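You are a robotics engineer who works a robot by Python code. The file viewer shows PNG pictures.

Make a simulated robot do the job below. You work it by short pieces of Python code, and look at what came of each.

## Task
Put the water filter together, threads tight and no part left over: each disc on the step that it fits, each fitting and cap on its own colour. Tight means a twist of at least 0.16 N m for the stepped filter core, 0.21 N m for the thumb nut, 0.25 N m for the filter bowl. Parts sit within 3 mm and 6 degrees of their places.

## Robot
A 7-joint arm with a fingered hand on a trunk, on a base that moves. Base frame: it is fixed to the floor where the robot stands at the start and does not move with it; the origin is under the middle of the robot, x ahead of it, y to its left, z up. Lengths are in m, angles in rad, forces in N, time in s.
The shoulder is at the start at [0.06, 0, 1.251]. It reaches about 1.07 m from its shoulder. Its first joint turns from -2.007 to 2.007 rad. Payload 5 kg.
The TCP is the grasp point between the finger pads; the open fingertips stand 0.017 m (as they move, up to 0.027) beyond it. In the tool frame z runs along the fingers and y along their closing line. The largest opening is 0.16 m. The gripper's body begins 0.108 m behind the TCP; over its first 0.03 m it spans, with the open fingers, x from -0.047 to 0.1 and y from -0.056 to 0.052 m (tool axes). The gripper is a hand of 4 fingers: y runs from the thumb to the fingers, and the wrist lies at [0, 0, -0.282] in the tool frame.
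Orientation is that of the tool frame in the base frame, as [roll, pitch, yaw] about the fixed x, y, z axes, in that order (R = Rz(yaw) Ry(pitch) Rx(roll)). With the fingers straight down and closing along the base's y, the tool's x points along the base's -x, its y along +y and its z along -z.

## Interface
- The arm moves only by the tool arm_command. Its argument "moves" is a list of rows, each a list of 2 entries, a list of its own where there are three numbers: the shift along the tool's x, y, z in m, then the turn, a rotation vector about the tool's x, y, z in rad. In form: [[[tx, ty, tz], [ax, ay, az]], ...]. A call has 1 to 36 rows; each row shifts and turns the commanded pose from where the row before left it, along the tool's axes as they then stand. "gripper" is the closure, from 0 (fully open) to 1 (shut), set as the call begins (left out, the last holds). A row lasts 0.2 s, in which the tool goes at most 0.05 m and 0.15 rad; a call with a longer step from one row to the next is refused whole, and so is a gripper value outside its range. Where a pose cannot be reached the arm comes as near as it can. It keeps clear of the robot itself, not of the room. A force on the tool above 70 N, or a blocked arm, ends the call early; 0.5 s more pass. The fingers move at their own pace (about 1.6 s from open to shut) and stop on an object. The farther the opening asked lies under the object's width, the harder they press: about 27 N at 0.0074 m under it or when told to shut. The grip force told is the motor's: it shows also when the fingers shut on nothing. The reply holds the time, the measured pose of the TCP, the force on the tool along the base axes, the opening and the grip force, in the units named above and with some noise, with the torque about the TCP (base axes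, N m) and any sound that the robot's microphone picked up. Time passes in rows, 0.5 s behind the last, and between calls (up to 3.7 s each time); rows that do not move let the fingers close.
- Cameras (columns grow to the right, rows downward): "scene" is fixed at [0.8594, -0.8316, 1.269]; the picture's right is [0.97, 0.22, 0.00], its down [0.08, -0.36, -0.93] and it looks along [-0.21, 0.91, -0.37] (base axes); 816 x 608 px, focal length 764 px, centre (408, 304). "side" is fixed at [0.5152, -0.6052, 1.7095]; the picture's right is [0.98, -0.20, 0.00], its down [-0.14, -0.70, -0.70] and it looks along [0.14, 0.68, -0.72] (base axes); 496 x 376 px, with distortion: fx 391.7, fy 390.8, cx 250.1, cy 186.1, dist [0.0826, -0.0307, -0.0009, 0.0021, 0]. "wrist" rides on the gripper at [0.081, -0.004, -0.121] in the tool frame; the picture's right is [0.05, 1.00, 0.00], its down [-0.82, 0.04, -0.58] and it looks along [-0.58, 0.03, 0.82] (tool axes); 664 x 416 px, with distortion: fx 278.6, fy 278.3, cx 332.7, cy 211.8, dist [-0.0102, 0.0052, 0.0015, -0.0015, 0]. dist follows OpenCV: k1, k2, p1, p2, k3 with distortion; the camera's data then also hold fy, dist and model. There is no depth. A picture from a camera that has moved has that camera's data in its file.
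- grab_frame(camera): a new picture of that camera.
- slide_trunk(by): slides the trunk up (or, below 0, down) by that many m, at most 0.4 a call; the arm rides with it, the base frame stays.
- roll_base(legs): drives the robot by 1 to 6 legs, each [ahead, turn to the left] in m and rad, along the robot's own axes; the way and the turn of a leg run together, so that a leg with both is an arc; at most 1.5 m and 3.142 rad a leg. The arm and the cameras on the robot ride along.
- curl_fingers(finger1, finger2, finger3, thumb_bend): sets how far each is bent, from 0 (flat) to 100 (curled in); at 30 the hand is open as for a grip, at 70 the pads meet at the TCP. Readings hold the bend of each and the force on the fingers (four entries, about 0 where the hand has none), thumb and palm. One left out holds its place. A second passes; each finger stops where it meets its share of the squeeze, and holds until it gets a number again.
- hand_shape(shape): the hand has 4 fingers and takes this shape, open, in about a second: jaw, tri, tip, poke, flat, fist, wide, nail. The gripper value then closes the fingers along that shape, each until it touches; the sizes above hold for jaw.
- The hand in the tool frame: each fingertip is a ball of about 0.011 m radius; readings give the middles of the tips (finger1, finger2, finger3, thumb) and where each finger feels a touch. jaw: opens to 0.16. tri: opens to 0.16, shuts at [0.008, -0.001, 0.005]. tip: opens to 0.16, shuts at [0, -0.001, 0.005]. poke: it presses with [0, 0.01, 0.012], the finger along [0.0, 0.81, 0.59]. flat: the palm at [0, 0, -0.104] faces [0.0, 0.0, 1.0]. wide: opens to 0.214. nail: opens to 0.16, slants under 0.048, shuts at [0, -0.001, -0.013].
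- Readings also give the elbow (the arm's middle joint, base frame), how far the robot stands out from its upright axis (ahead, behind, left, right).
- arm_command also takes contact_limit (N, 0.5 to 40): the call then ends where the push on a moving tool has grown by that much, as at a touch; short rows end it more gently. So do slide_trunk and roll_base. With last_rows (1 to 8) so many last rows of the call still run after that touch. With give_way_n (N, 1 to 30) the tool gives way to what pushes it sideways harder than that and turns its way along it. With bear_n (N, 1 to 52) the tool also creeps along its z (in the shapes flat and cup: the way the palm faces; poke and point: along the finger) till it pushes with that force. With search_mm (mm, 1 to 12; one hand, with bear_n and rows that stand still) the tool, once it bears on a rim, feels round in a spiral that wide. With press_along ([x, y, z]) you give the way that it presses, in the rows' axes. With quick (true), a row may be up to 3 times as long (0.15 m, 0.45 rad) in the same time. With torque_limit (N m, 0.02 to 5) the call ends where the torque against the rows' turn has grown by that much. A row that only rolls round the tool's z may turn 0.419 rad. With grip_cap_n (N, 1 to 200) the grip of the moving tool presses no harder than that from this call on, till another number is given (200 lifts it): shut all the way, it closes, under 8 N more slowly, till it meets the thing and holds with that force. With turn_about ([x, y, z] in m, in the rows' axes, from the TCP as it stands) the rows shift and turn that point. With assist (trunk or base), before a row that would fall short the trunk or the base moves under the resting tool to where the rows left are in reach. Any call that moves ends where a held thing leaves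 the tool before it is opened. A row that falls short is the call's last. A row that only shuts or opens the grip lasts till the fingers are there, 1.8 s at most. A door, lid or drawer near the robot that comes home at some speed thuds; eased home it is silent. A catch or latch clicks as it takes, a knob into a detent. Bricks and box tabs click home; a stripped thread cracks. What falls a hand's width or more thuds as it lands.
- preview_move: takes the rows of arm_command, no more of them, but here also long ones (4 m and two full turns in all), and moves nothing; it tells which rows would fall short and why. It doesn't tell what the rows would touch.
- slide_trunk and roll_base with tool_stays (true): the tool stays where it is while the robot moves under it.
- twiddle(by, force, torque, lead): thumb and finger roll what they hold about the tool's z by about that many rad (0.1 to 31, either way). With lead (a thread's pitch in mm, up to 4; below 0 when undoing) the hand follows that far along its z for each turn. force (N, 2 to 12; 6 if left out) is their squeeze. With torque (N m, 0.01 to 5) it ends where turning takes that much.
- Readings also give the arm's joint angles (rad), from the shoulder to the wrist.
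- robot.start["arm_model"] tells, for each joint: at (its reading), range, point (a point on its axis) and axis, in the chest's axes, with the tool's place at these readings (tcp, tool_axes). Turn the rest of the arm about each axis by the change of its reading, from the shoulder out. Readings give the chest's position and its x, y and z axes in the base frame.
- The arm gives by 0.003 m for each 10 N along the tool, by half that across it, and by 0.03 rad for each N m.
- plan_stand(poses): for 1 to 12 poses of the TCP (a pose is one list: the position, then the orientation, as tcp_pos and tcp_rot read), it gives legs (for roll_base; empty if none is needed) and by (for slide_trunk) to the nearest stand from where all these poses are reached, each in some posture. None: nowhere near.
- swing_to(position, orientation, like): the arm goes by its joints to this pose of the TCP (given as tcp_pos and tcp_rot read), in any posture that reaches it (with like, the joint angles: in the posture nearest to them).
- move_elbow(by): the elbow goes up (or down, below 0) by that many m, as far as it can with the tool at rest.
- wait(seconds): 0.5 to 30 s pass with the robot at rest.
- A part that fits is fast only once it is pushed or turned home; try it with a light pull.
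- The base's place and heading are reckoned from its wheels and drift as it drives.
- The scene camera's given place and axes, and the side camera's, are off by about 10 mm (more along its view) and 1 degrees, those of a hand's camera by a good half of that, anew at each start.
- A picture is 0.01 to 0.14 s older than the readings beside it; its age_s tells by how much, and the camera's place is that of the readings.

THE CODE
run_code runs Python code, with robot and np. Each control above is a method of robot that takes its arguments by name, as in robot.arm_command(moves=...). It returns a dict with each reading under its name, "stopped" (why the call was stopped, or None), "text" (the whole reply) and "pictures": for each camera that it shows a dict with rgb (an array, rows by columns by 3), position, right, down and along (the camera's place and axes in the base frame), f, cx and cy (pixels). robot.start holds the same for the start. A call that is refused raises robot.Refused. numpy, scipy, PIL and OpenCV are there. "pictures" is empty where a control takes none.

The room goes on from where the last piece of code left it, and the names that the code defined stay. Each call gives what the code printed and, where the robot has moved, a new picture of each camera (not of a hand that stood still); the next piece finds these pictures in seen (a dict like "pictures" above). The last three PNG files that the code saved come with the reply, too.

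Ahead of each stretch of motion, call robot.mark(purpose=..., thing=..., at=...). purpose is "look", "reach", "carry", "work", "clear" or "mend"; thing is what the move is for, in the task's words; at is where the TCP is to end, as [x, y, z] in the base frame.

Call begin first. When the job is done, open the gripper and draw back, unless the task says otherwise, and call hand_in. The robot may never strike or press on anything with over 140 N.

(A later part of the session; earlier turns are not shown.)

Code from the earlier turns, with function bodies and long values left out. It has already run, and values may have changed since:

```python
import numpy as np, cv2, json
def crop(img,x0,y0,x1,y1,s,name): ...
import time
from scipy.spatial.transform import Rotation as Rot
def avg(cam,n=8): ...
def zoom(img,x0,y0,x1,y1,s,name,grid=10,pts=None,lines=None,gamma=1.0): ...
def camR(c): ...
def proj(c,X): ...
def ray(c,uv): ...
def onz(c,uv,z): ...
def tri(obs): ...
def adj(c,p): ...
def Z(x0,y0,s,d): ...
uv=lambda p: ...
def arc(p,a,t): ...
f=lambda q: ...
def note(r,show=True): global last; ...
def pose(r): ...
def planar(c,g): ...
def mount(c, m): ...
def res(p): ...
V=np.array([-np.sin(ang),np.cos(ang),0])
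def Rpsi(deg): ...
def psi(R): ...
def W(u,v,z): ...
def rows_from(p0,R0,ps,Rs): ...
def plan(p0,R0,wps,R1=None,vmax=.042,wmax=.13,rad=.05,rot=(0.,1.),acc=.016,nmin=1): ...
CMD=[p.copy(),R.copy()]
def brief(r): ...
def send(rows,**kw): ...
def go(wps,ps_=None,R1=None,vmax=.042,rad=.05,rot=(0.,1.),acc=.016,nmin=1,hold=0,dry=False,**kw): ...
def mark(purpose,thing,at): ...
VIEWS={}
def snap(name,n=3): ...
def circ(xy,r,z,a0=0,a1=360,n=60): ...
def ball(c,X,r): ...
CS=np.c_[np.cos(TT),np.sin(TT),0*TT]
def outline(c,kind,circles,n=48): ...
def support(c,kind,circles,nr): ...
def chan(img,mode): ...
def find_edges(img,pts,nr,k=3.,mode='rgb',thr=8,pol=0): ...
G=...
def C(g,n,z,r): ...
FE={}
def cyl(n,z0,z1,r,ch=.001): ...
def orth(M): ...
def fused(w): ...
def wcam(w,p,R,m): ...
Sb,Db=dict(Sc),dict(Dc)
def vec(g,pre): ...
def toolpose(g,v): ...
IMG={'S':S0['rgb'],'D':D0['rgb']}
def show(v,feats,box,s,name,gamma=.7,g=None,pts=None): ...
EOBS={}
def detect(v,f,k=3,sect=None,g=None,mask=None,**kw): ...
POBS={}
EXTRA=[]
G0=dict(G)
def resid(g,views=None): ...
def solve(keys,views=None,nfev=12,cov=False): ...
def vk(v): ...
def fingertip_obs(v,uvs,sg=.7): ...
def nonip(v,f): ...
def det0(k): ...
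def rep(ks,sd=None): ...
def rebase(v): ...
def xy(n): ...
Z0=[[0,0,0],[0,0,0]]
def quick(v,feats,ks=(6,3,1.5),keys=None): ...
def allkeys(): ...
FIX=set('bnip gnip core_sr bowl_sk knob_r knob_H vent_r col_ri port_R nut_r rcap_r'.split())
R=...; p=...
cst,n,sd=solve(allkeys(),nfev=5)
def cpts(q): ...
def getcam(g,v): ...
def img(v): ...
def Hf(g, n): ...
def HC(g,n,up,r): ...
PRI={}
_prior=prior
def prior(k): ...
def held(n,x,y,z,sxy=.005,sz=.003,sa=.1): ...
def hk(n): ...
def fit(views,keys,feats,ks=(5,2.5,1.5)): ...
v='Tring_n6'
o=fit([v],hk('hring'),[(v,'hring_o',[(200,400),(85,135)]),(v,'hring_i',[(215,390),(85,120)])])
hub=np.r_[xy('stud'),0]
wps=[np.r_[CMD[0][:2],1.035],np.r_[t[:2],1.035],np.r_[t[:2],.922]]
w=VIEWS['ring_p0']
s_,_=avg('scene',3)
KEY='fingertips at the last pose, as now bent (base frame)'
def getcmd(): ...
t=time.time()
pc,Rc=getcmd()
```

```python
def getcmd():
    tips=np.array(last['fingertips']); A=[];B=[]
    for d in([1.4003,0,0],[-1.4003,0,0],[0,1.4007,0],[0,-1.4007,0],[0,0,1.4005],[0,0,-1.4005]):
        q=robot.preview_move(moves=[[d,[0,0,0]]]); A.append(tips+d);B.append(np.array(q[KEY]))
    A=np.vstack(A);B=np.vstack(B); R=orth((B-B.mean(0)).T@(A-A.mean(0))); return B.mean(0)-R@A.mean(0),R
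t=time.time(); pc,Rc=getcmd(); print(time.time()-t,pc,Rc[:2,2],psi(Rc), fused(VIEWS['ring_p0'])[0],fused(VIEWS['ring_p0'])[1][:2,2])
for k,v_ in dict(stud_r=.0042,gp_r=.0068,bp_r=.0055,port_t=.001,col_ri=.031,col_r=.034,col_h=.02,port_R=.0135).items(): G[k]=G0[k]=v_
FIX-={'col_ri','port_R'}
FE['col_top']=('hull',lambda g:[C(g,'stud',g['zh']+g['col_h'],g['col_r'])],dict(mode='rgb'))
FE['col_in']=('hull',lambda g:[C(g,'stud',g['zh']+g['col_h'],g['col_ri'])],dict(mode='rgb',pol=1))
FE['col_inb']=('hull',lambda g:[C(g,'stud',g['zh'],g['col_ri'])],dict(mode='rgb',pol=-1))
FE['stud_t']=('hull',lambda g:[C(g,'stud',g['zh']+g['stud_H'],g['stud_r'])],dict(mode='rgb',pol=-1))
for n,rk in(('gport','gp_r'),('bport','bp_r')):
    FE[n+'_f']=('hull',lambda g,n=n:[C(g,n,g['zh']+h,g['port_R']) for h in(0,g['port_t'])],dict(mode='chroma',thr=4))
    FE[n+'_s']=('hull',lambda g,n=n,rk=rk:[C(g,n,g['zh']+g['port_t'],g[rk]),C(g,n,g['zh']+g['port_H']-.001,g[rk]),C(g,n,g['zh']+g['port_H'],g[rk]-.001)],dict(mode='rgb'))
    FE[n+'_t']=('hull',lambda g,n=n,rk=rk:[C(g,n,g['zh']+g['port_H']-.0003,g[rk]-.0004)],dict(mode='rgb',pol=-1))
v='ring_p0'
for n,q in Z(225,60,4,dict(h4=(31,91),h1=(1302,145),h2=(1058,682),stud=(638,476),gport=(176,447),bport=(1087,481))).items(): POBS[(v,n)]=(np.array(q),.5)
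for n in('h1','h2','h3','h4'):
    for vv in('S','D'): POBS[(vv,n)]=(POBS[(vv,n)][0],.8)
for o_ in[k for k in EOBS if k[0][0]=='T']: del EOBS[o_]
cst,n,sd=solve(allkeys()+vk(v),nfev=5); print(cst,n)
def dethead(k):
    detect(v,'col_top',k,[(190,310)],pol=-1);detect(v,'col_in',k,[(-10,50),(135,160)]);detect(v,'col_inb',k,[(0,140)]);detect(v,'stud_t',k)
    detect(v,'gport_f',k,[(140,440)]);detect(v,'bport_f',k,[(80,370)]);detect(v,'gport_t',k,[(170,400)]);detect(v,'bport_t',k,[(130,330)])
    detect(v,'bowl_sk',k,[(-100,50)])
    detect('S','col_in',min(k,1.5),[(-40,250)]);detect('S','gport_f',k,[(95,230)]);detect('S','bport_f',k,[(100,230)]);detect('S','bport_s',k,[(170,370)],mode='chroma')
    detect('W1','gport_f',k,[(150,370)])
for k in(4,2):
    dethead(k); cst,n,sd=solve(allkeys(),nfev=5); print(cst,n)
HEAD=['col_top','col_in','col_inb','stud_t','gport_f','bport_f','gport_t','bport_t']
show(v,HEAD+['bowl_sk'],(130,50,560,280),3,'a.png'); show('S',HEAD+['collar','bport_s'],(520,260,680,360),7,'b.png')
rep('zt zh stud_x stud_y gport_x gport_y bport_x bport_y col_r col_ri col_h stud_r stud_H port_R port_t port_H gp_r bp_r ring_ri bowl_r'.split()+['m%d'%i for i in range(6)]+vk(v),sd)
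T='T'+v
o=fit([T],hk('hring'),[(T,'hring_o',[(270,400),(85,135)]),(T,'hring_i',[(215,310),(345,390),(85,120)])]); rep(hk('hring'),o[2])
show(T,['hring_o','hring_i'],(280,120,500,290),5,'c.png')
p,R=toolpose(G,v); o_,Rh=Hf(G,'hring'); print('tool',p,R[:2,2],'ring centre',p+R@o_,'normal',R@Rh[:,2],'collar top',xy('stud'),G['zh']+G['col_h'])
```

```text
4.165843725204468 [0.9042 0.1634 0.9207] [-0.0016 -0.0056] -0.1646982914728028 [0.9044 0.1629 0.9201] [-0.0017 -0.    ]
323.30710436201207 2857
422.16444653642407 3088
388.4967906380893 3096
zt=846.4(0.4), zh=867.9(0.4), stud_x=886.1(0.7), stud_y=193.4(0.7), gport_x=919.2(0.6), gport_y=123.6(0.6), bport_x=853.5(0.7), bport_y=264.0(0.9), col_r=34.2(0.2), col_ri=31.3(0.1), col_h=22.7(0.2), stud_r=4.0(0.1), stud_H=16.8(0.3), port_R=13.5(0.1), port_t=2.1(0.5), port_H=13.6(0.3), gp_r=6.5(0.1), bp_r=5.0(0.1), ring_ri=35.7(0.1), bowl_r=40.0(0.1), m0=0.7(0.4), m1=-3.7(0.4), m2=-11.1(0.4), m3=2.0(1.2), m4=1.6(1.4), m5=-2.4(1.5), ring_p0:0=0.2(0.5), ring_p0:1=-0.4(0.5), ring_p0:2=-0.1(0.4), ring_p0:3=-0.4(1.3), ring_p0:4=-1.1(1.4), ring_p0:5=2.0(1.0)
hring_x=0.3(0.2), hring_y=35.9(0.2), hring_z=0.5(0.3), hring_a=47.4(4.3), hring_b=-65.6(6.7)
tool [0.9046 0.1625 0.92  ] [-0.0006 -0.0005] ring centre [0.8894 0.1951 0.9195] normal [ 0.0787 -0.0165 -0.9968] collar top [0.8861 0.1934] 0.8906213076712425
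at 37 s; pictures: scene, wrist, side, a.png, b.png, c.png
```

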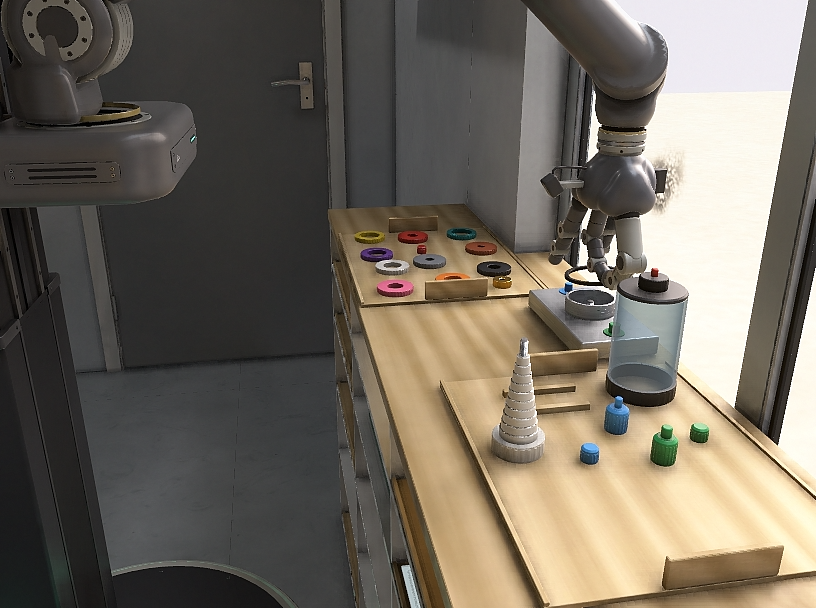

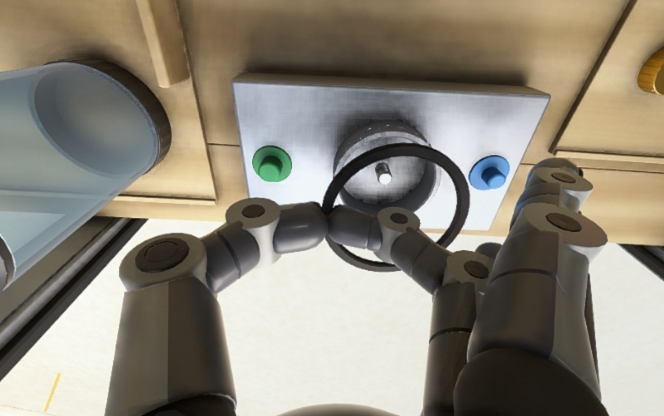

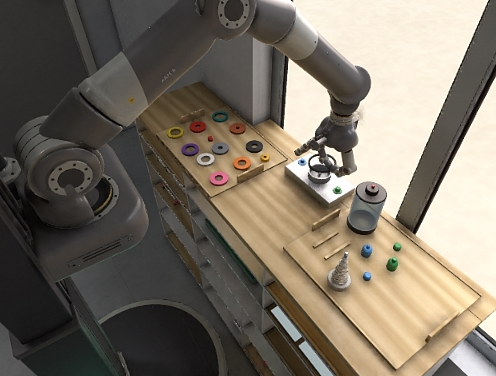

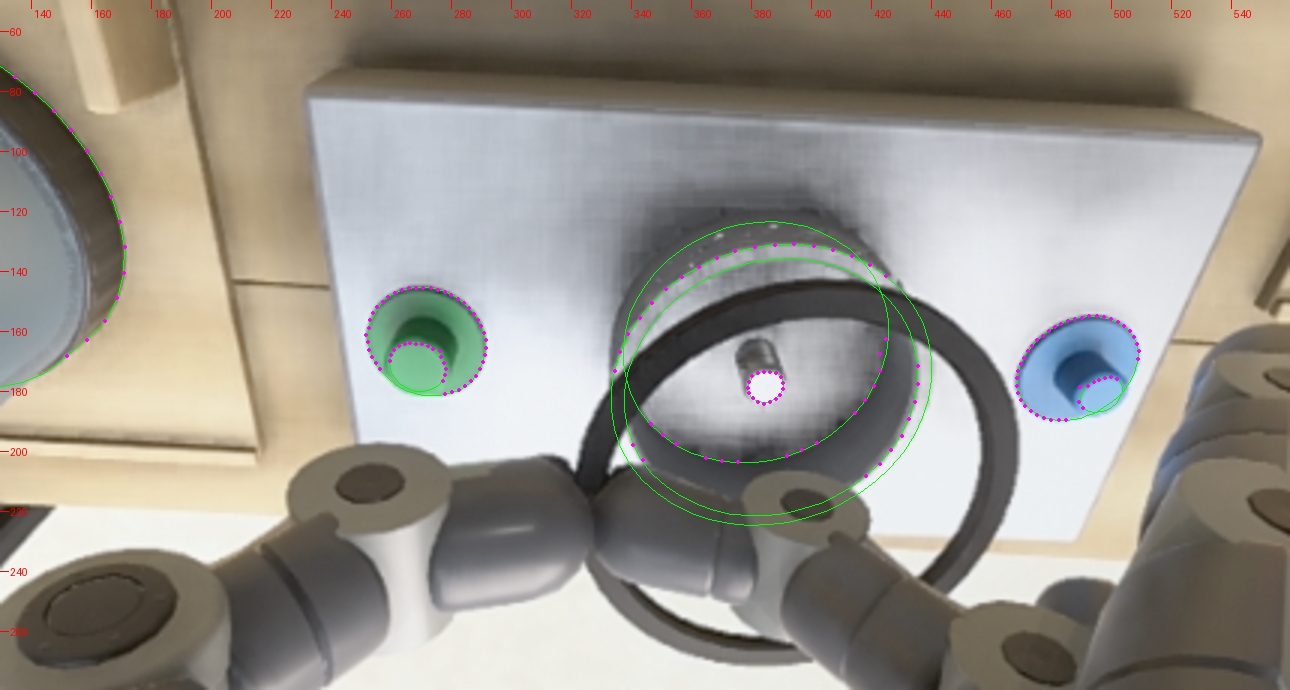

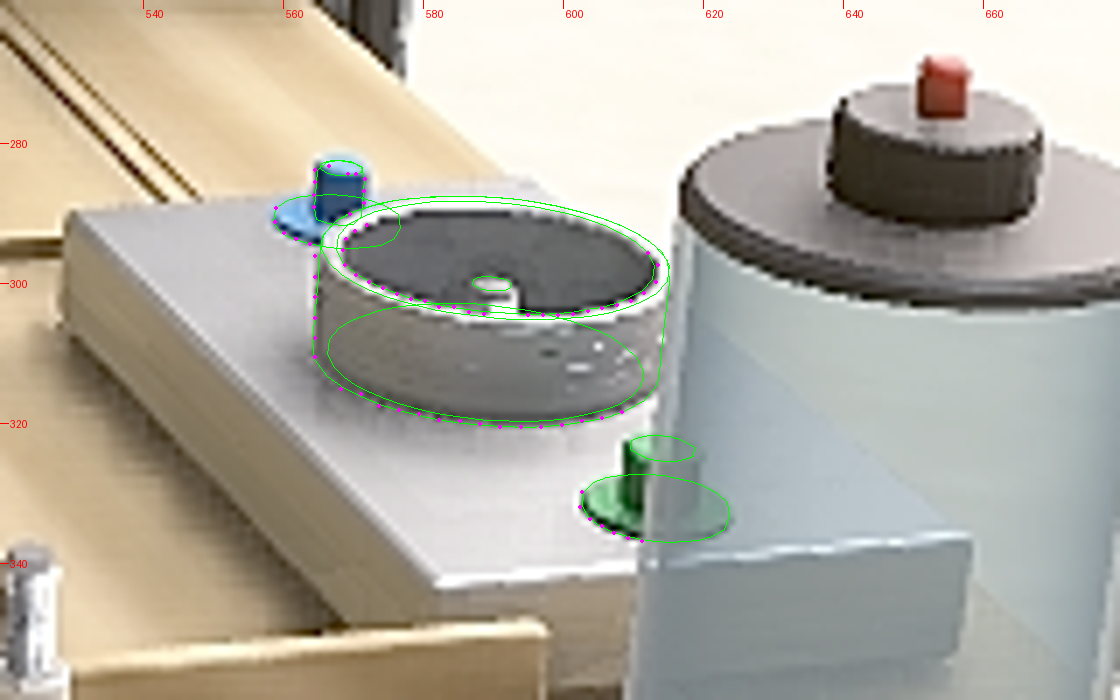

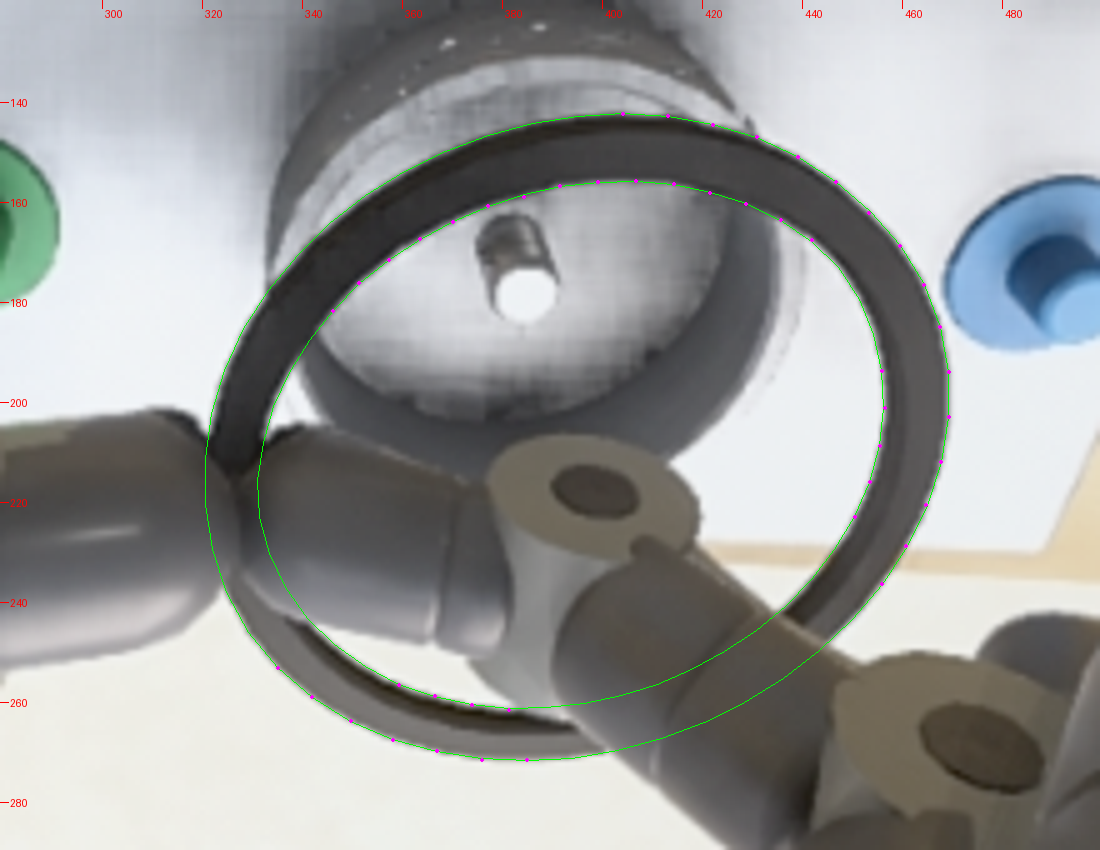

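```python
def dropT():
    for o_ in[k for k in EOBS if k[0][0]=='T']: del EOBS[o_]
dropT()
def sync(v=None,exact=True):
    if exact: CMD[0],CMD[1]=getcmd()
    if v: 
        p,R=toolpose(G,v); print('actual-cmd mm',(p-CMD[0])*1e3,'rot',Rot.from_matrix(R@CMD[1].T).as_rotvec()); CMD[0]=p
CMD[0],CMD[1]=toolpose(G,'ring_p0')[0],Rc
Rr=Rpsi(0)@Rot.from_rotvec([.04,.06,0]).as_matrix()
o_,Rh=Hf(G,'hring'); rim=G['zh']+.0222
t=np.r_[xy('stud'),0]+V*.0007-Rr@o_; t[2]=rim+.0065
r=go([t],R1=Rr,acc=.008)
v='ring_p1'; w=snap(v); T='T'+v
HF=lambda v:[(v,'gport_f',[(140,440)]),(v,'bport_f',[(80,370)]),(v,'gport_t',[(170,400)]),(v,'bport_t',[(130,330)]),(v,'stud_t')]
o=fit([v],vk(v),HF(v)+[(v,'col_inb',[(0,140)]),(v,'bowl_sk',[(-100,50)])]); rep(vk(v),o[2])
o=fit([T],hk('hring'),[(T,'hring_o',[(300,400),(85,135)]),(T,'hring_i',[(345,390),(85,120),(230,300)])],ks=(3,1.5)); rep(hk('hring'),o[2])
show(v,HEAD,(220,100,540,290),4,'a.png');show(T,['hring_o','hring_i'],(280,120,500,290),5,'b.png'); dropT()
p,R=toolpose(G,v); o_,Rh=Hf(G,'hring'); print('tool',p,R[:2,2],'ring centre-collar (u,v)',uv(p+R@o_-np.r_[xy('stud'),rim])*1e3,'normal',uv(R@Rh[:,2]))
s_,_=avg('scene',3); zoom(s_['rgb'],520,220,680,360,7,'c.png',grid=20,gamma=.7)
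```

```text
t 38.2 stop: None | tcp [0.9009 0.1634 0.8987] uv [ 0.8867 -0.2282] psi 0.5 tilt [-0.0368 -0.0652] | d_cmd mm [-0.2704  1.7898  2.1137]
   F [-0.2, -0.8, 0.5] M [0.02, -0.01, 0.01] open 0.0 grip 5.3 ff [0.0, 4.5, 0.0, 0.0, 4.6, 0.0] j7 -2.023
   tips [[0.0296, 0.1115, -0.0046], [0.0002, 0.0088, -0.0122], [-0.0298, 0.1052, 0.0002], [-0.0006, -0.0138, -0.0137]] {'touch': [None, [-0.0024, 0.0013, -0.0026], None, [-0.0015, -0.0054, -0.0058]], "joints allow a turn about the tool's z of": [5.934, -1.396]}
ring_p1:0=0.9(0.1), ring_p1:1=-1.0(0.1), ring_p1:2=-0.7(0.1), ring_p1:3=0.0(0.9), ring_p1:4=-0.6(1.4), ring_p1:5=-0.3(0.5)
hring_x=0.4(0.2), hring_y=35.9(0.2), hring_z=0.5(0.3), hring_a=45.5(4.9), hring_b=-66.4(6.9)
tool [0.9007 0.1615 0.8976] [-0.0364 -0.0644] ring centre-collar (u,v) [[-0.6571  0.7503  5.51  ]] normal [[ 0.0068 -0.0884 -0.9961]]
at 38 s; pictures: scene, wrist, side, a.png, b.png, c.png
```

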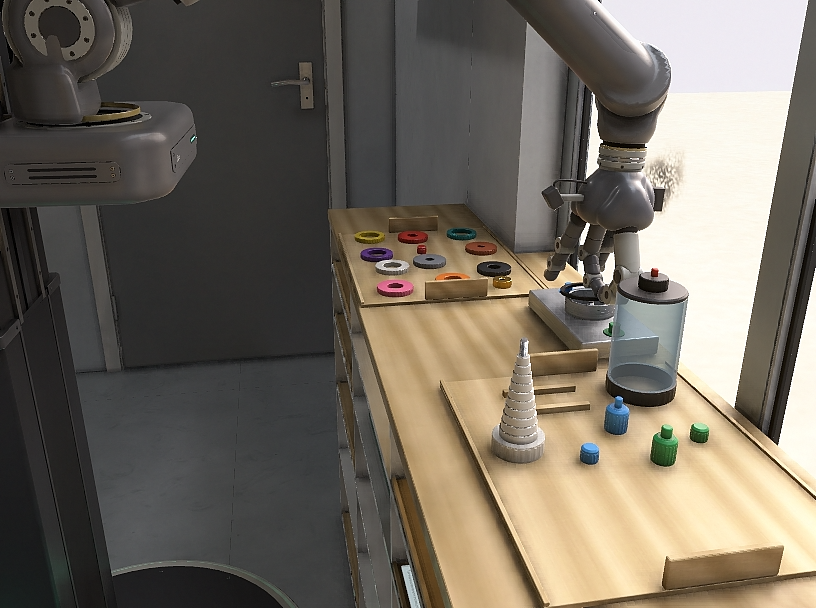

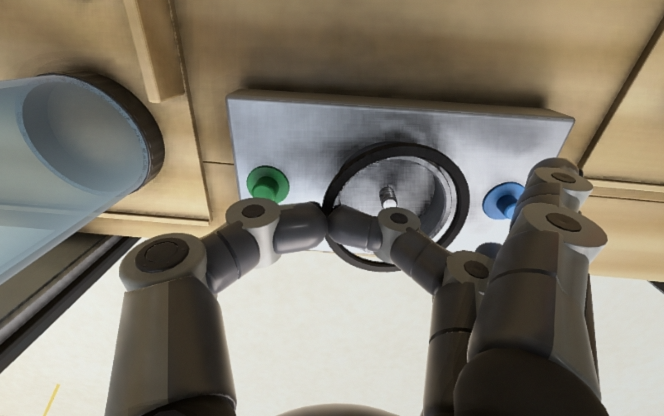

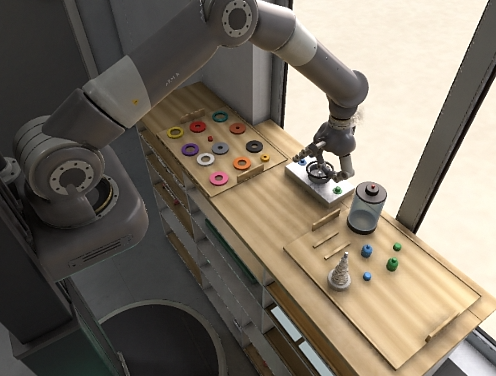

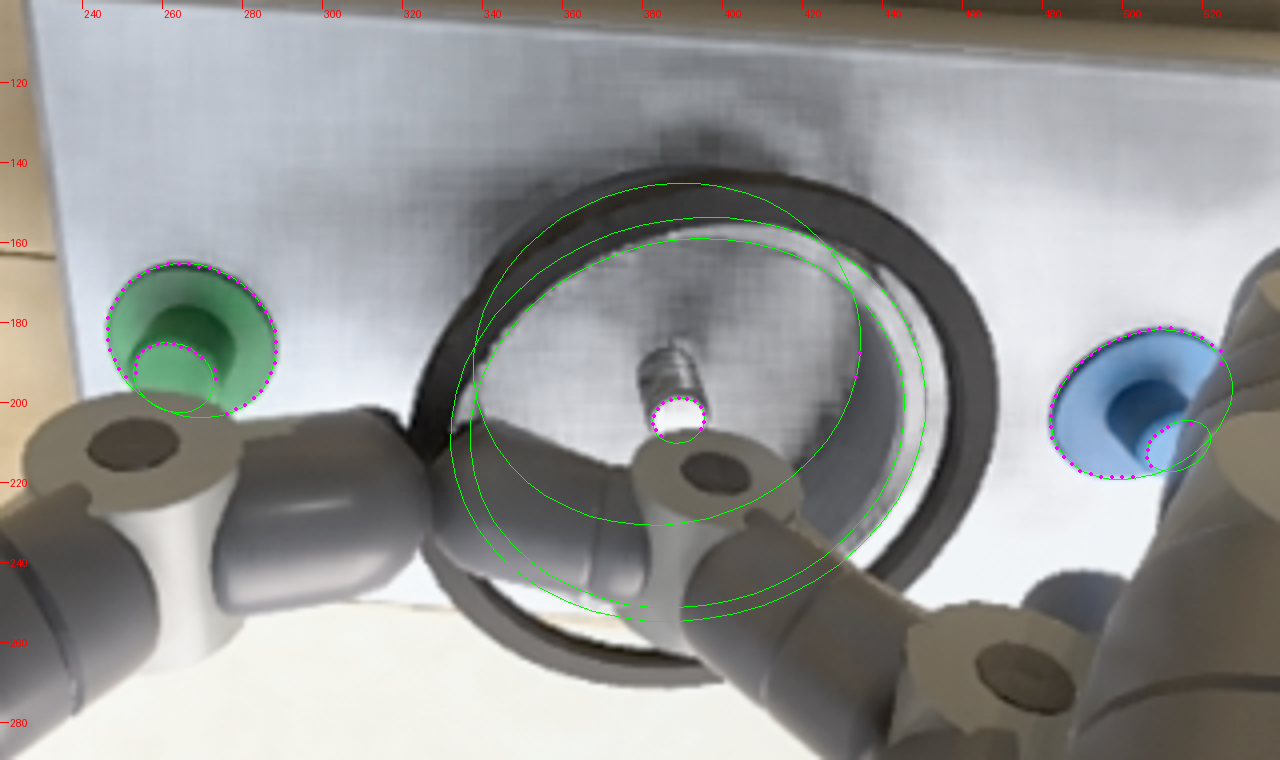

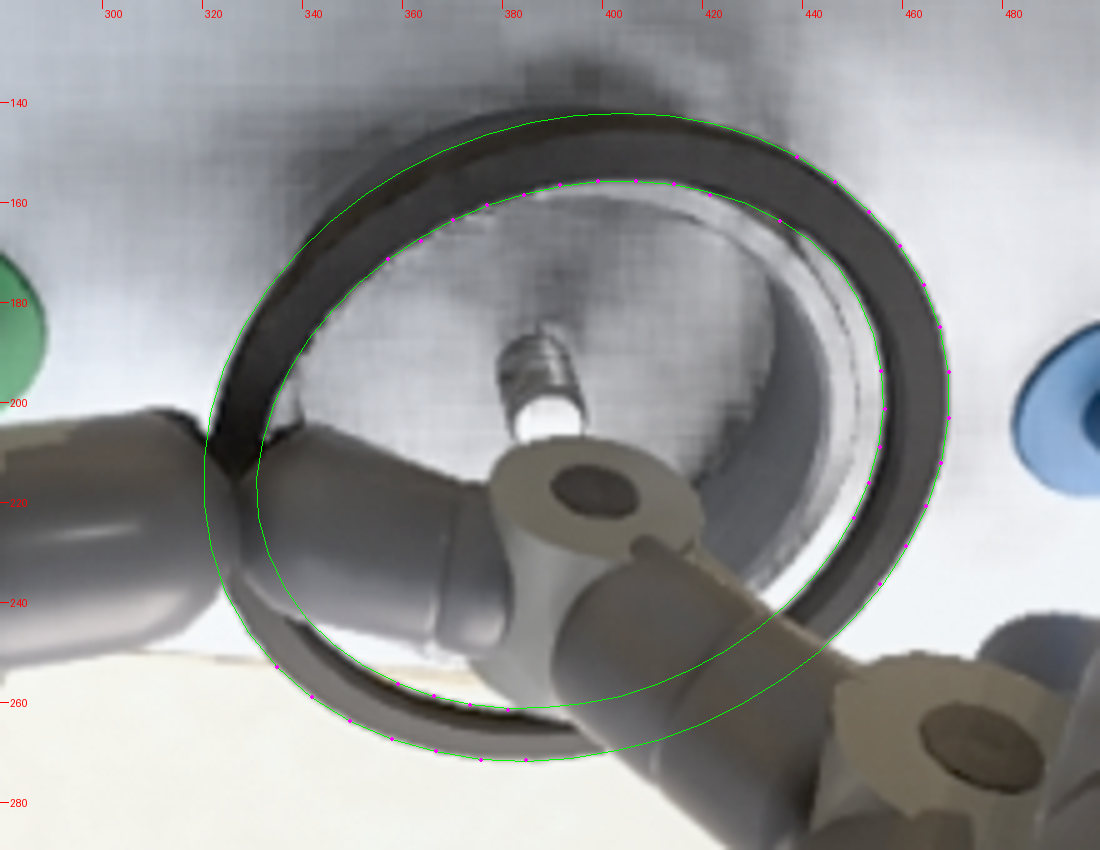

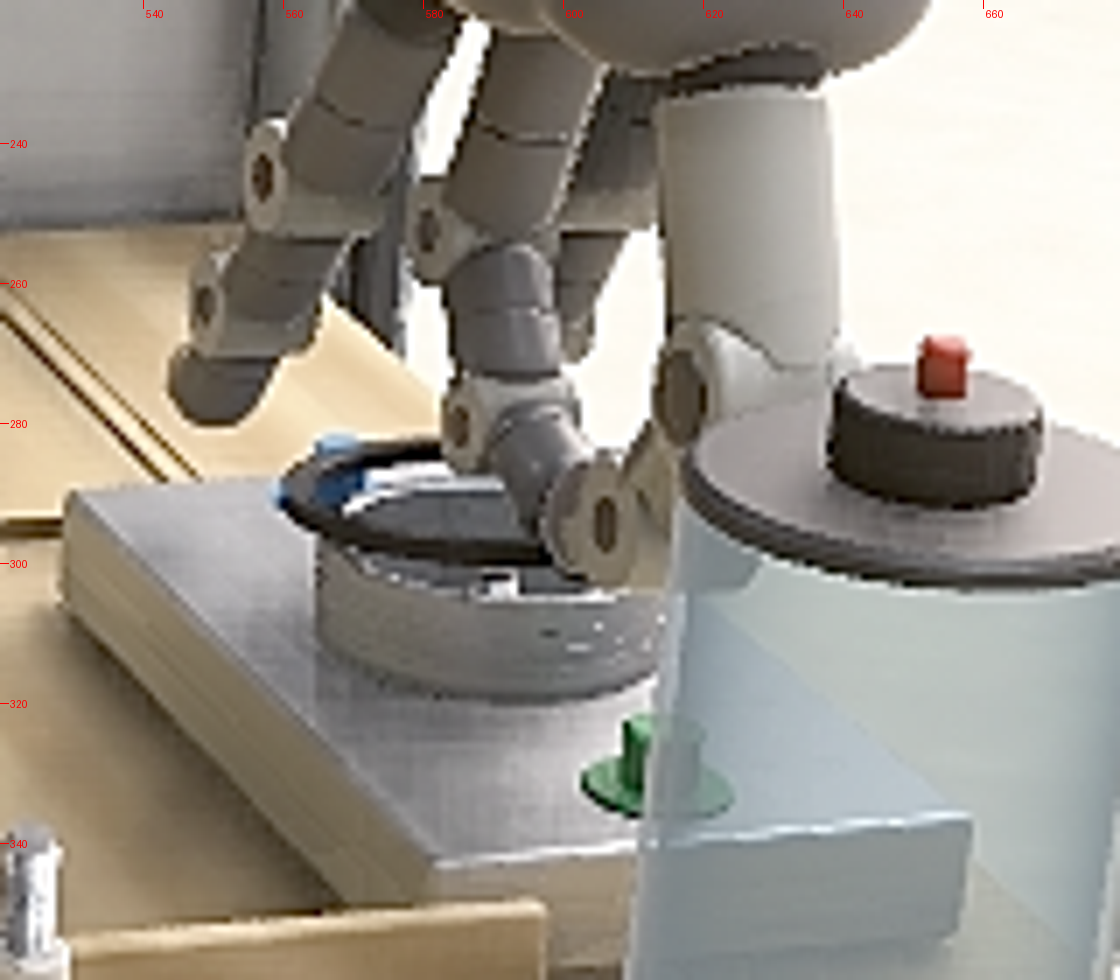

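```python
CMD[0]=toolpose(G,'ring_p1')[0]; p0=CMD[0].copy()
ps=[p0+W(.0006,0,-.002),p0+W(.0006,0,-.0045),p0+W(.0006,-.0005,-.007),p0+W(.0006,-.001,-.009)]
r=send(rows_from(CMD[0],CMD[1],ps,[CMD[1]]*4),contact_limit=2.5)
v='ring_p2'; w=snap(v); T='T'+v
o=fit([v],vk(v),[(v,'gport_f',[(160,380)]),(v,'bport_f',[(80,280)]),(v,'bowl_sk',[(-100,50)])]); rep(vk(v),o[2])
o=fit([T],hk('hring'),[(T,'hring_o',[(300,400),(85,135)]),(T,'hring_i',[(345,390),(85,120)])],ks=(3,1.5)); rep(hk('hring'),o[2])
show(v,HEAD,(220,100,540,290),4,'a.png');zoom(w['rgb'],300,130,490,285,7,'b.png',gamma=.6); dropT()
p,R=toolpose(G,v); o_,Rh=Hf(G,'hring'); print('tool',p,R[:2,2],'ring centre-collar (u,v)',uv(p+R@o_-np.r_[xy('stud'),rim])*1e3,'normal',uv(R@Rh[:,2]))
s_,_=avg('scene',3); zoom(s_['rgb'],520,220,680,360,7,'c.png',grid=20,gamma=.7)
```

```text
t 39.4 stop: None | tcp [0.9013 0.1635 0.8882] uv [ 0.8871 -0.2283] psi 0.3 tilt [-0.0355 -0.0634] | d_cmd mm [-0.3609  2.6139 -0.3794]
   F [-0.4, 0.6, 0.0] M [0.06, 0.01, -0.01] open 0.0 grip 4.7 ff [0.0, 4.6, 0.0, 0.0, 4.6, 0.0] j7 -2.019
   tips [[0.0296, 0.1115, -0.0046], [0.0002, 0.0088, -0.0122], [-0.0298, 0.1052, 0.0002], [-0.0006, -0.0138, -0.0137]] {'touch': [None, [-0.003, 0.0011, -0.0037], None, [-0.0014, -0.0054, -0.0069]], "joints allow a turn about the tool's z of": [5.934, -1.396]}
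ring_p2:0=0.5(0.1), ring_p2:1=-1.0(0.1), ring_p2:2=0.4(0.1), ring_p2:3=-0.0(1.0), ring_p2:4=-0.3(1.4), ring_p2:5=0.9(0.6)
hring_x=-0.2(0.4), hring_y=36.6(0.5), hring_z=0.7(0.4), hring_a=73.0(14.2), hring_b=-59.7(10.5)
tool [0.9019 0.1616 0.8883] [-0.0355 -0.0644] ring centre-collar (u,v) [[ 1.0115  1.1161 -4.097 ]] normal [[ 0.001  -0.116  -0.9933]]
at 39 s; pictures: scene, wrist, side, a.png, b.png, c.png
```

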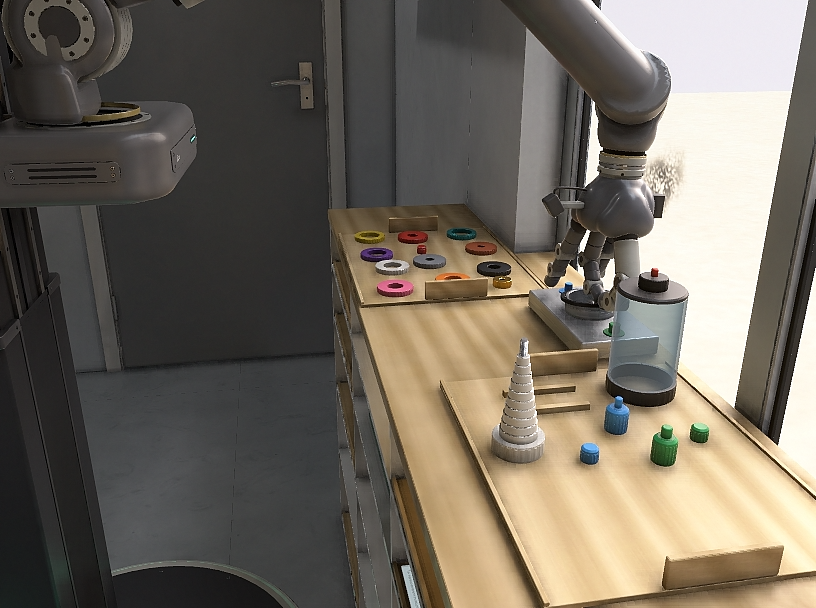

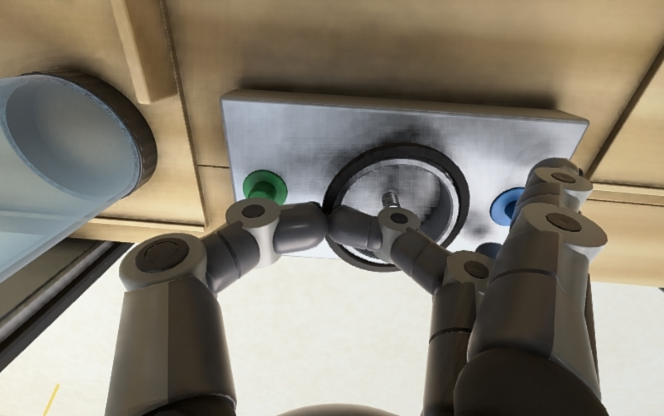

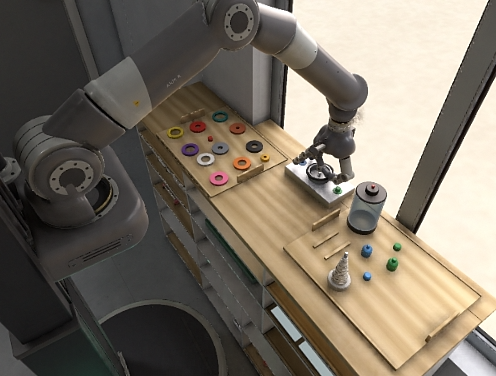

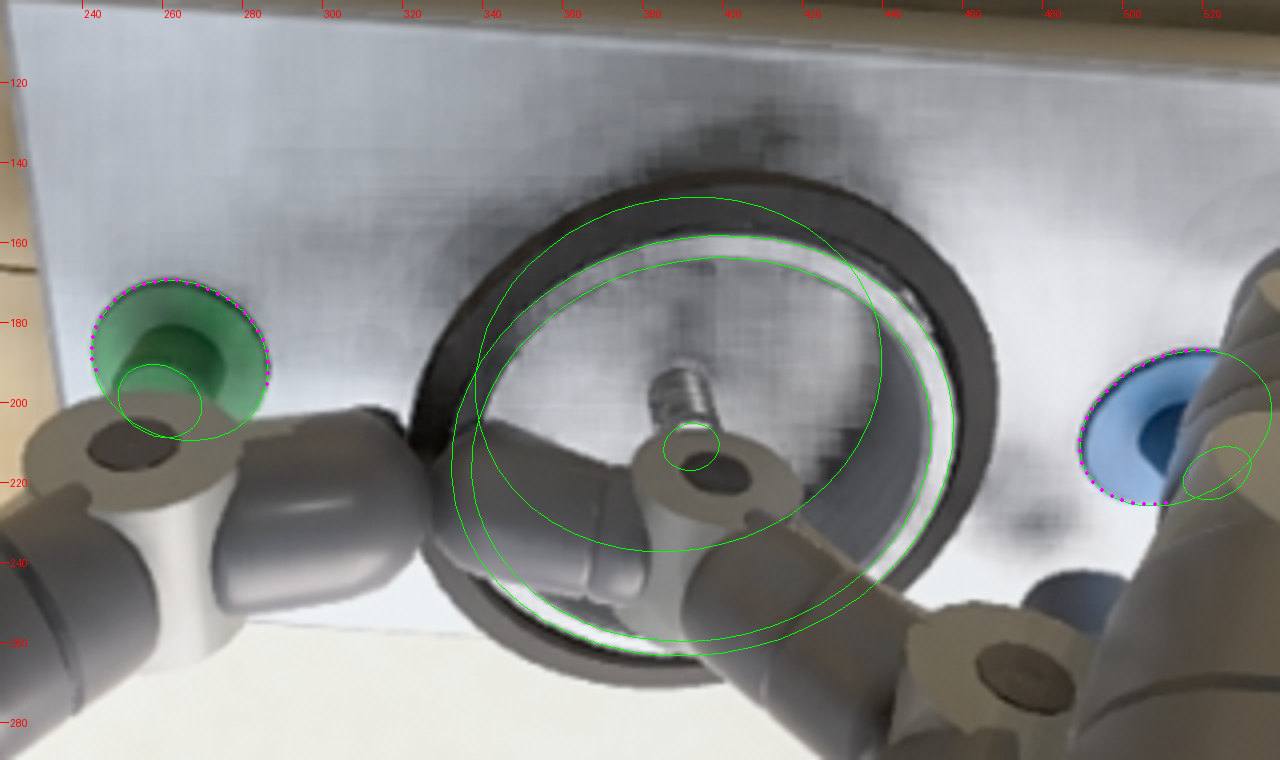

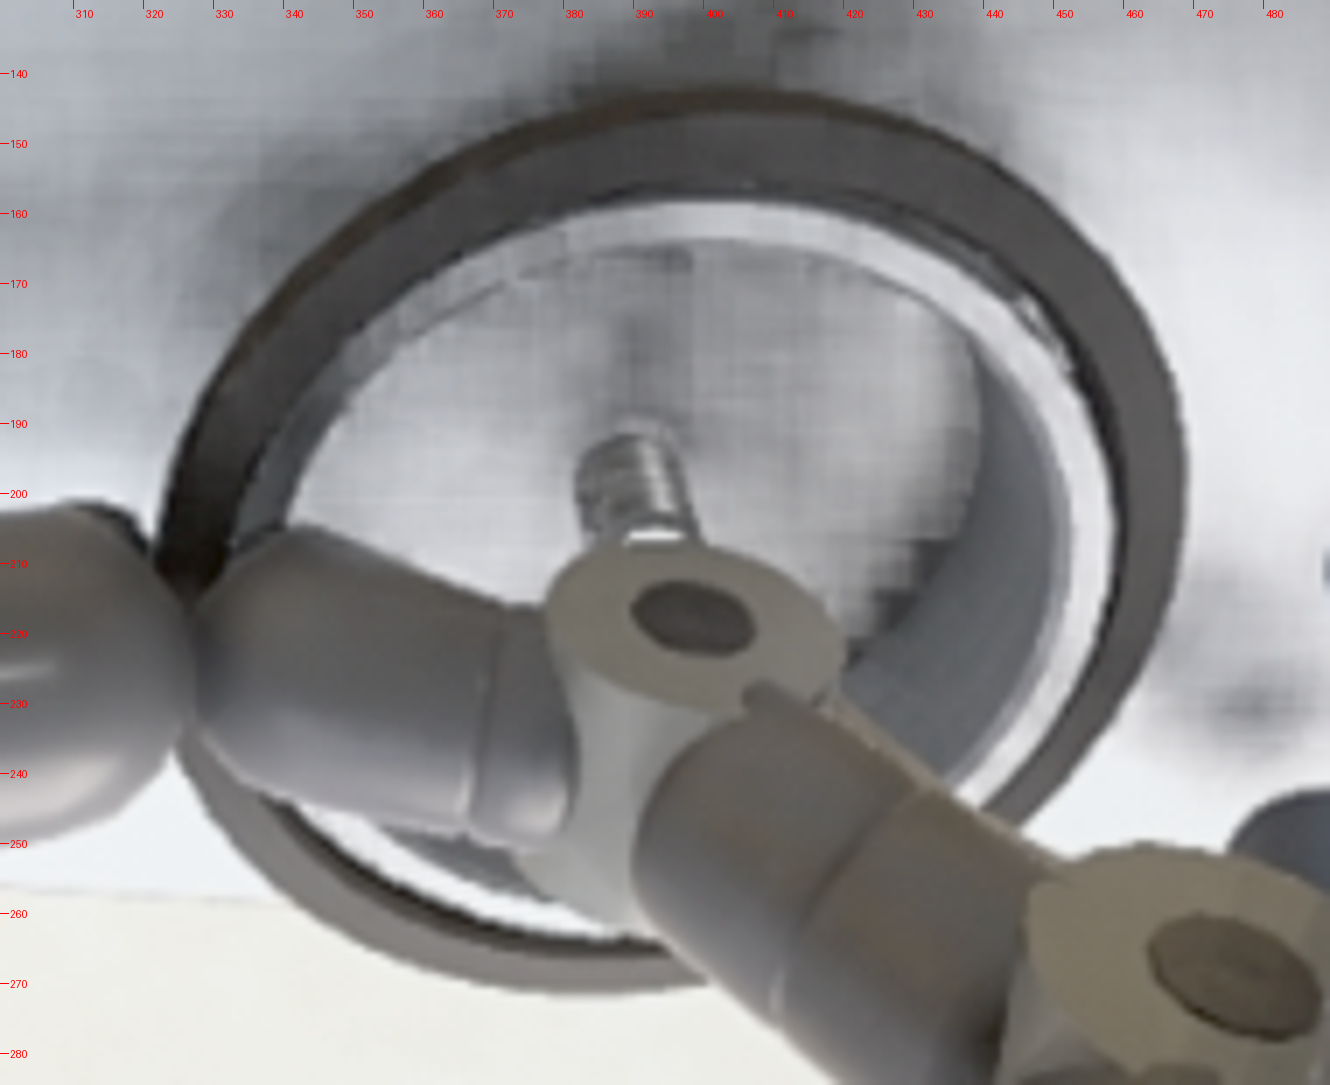

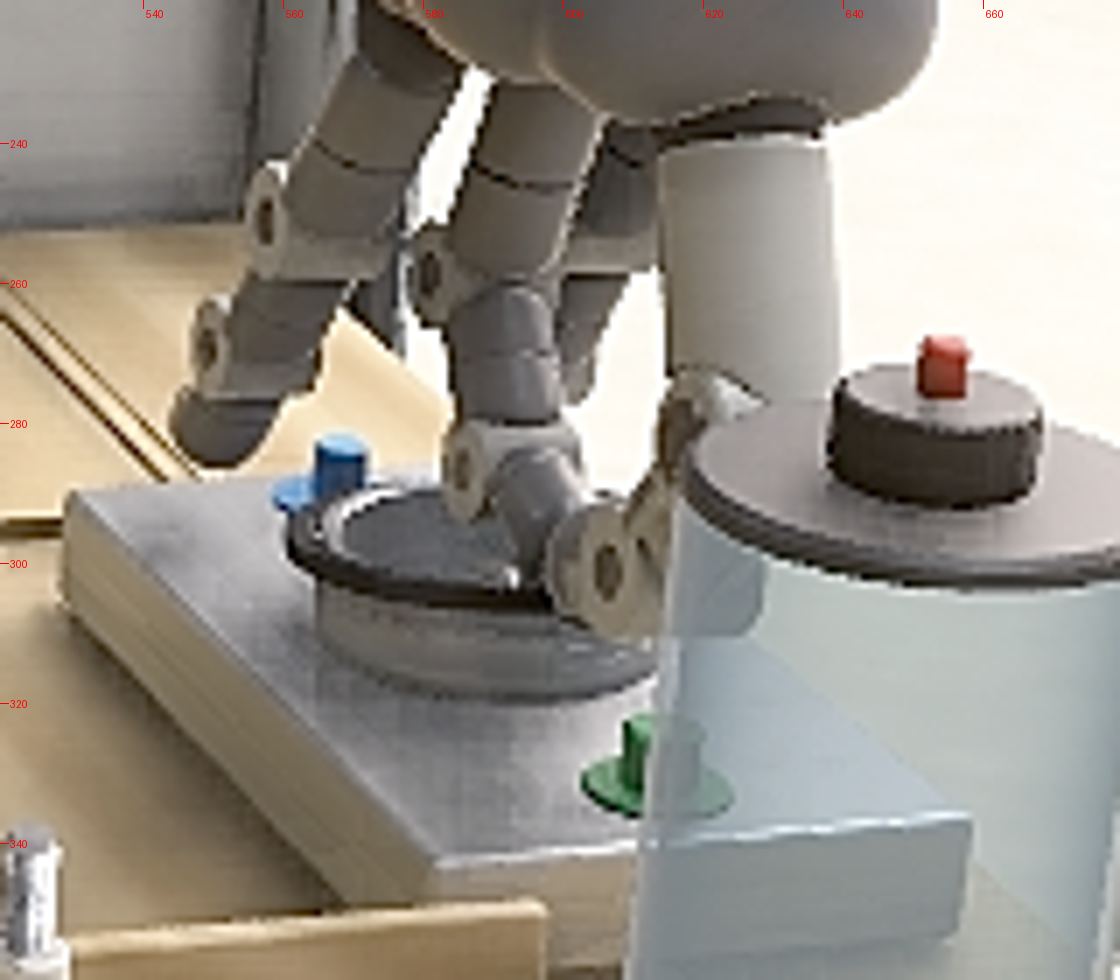

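```python
mark('clear','sealing ring',CMD[0]+[0,0,.03])
r=send([Z0]*2+[[[0,0,-.001],[0,0,0]]],gripper=0.88,grip_cap_n=20)
v='ring_p3'; w=snap(v)
zoom(w['rgb'],300,110,490,285,6,'b.png',gamma=.6)
s_,_=avg('scene',3); zoom(s_['rgb'],520,220,680,360,7,'c.png',grid=20,gamma=.7)
```

```text
t 41.5 stop: None | tcp [0.9012 0.1618 0.8894] uv [ 0.8863 -0.2298] psi 0.3 tilt [-0.0355 -0.0634] | d_cmd mm [-0.4986  0.8525 -0.1768]
   F [0.4, 0.2, -0.7] M [0.0, 0.0, -0.01] open 0.0189 grip 0.2 ff [0.1, 0.0, 0.1, 0.0, 0.0, 0.0] j7 -2.019
   tips [[0.0297, 0.1243, -0.015], [-0.0003, 0.0203, -0.0108], [-0.0301, 0.117, -0.0079], [-0.0006, -0.0228, -0.0138]] {"joints allow a turn about the tool's z of": [5.934, -1.396]}
at 41 s; pictures: scene, wrist, side, b.png, c.png
```

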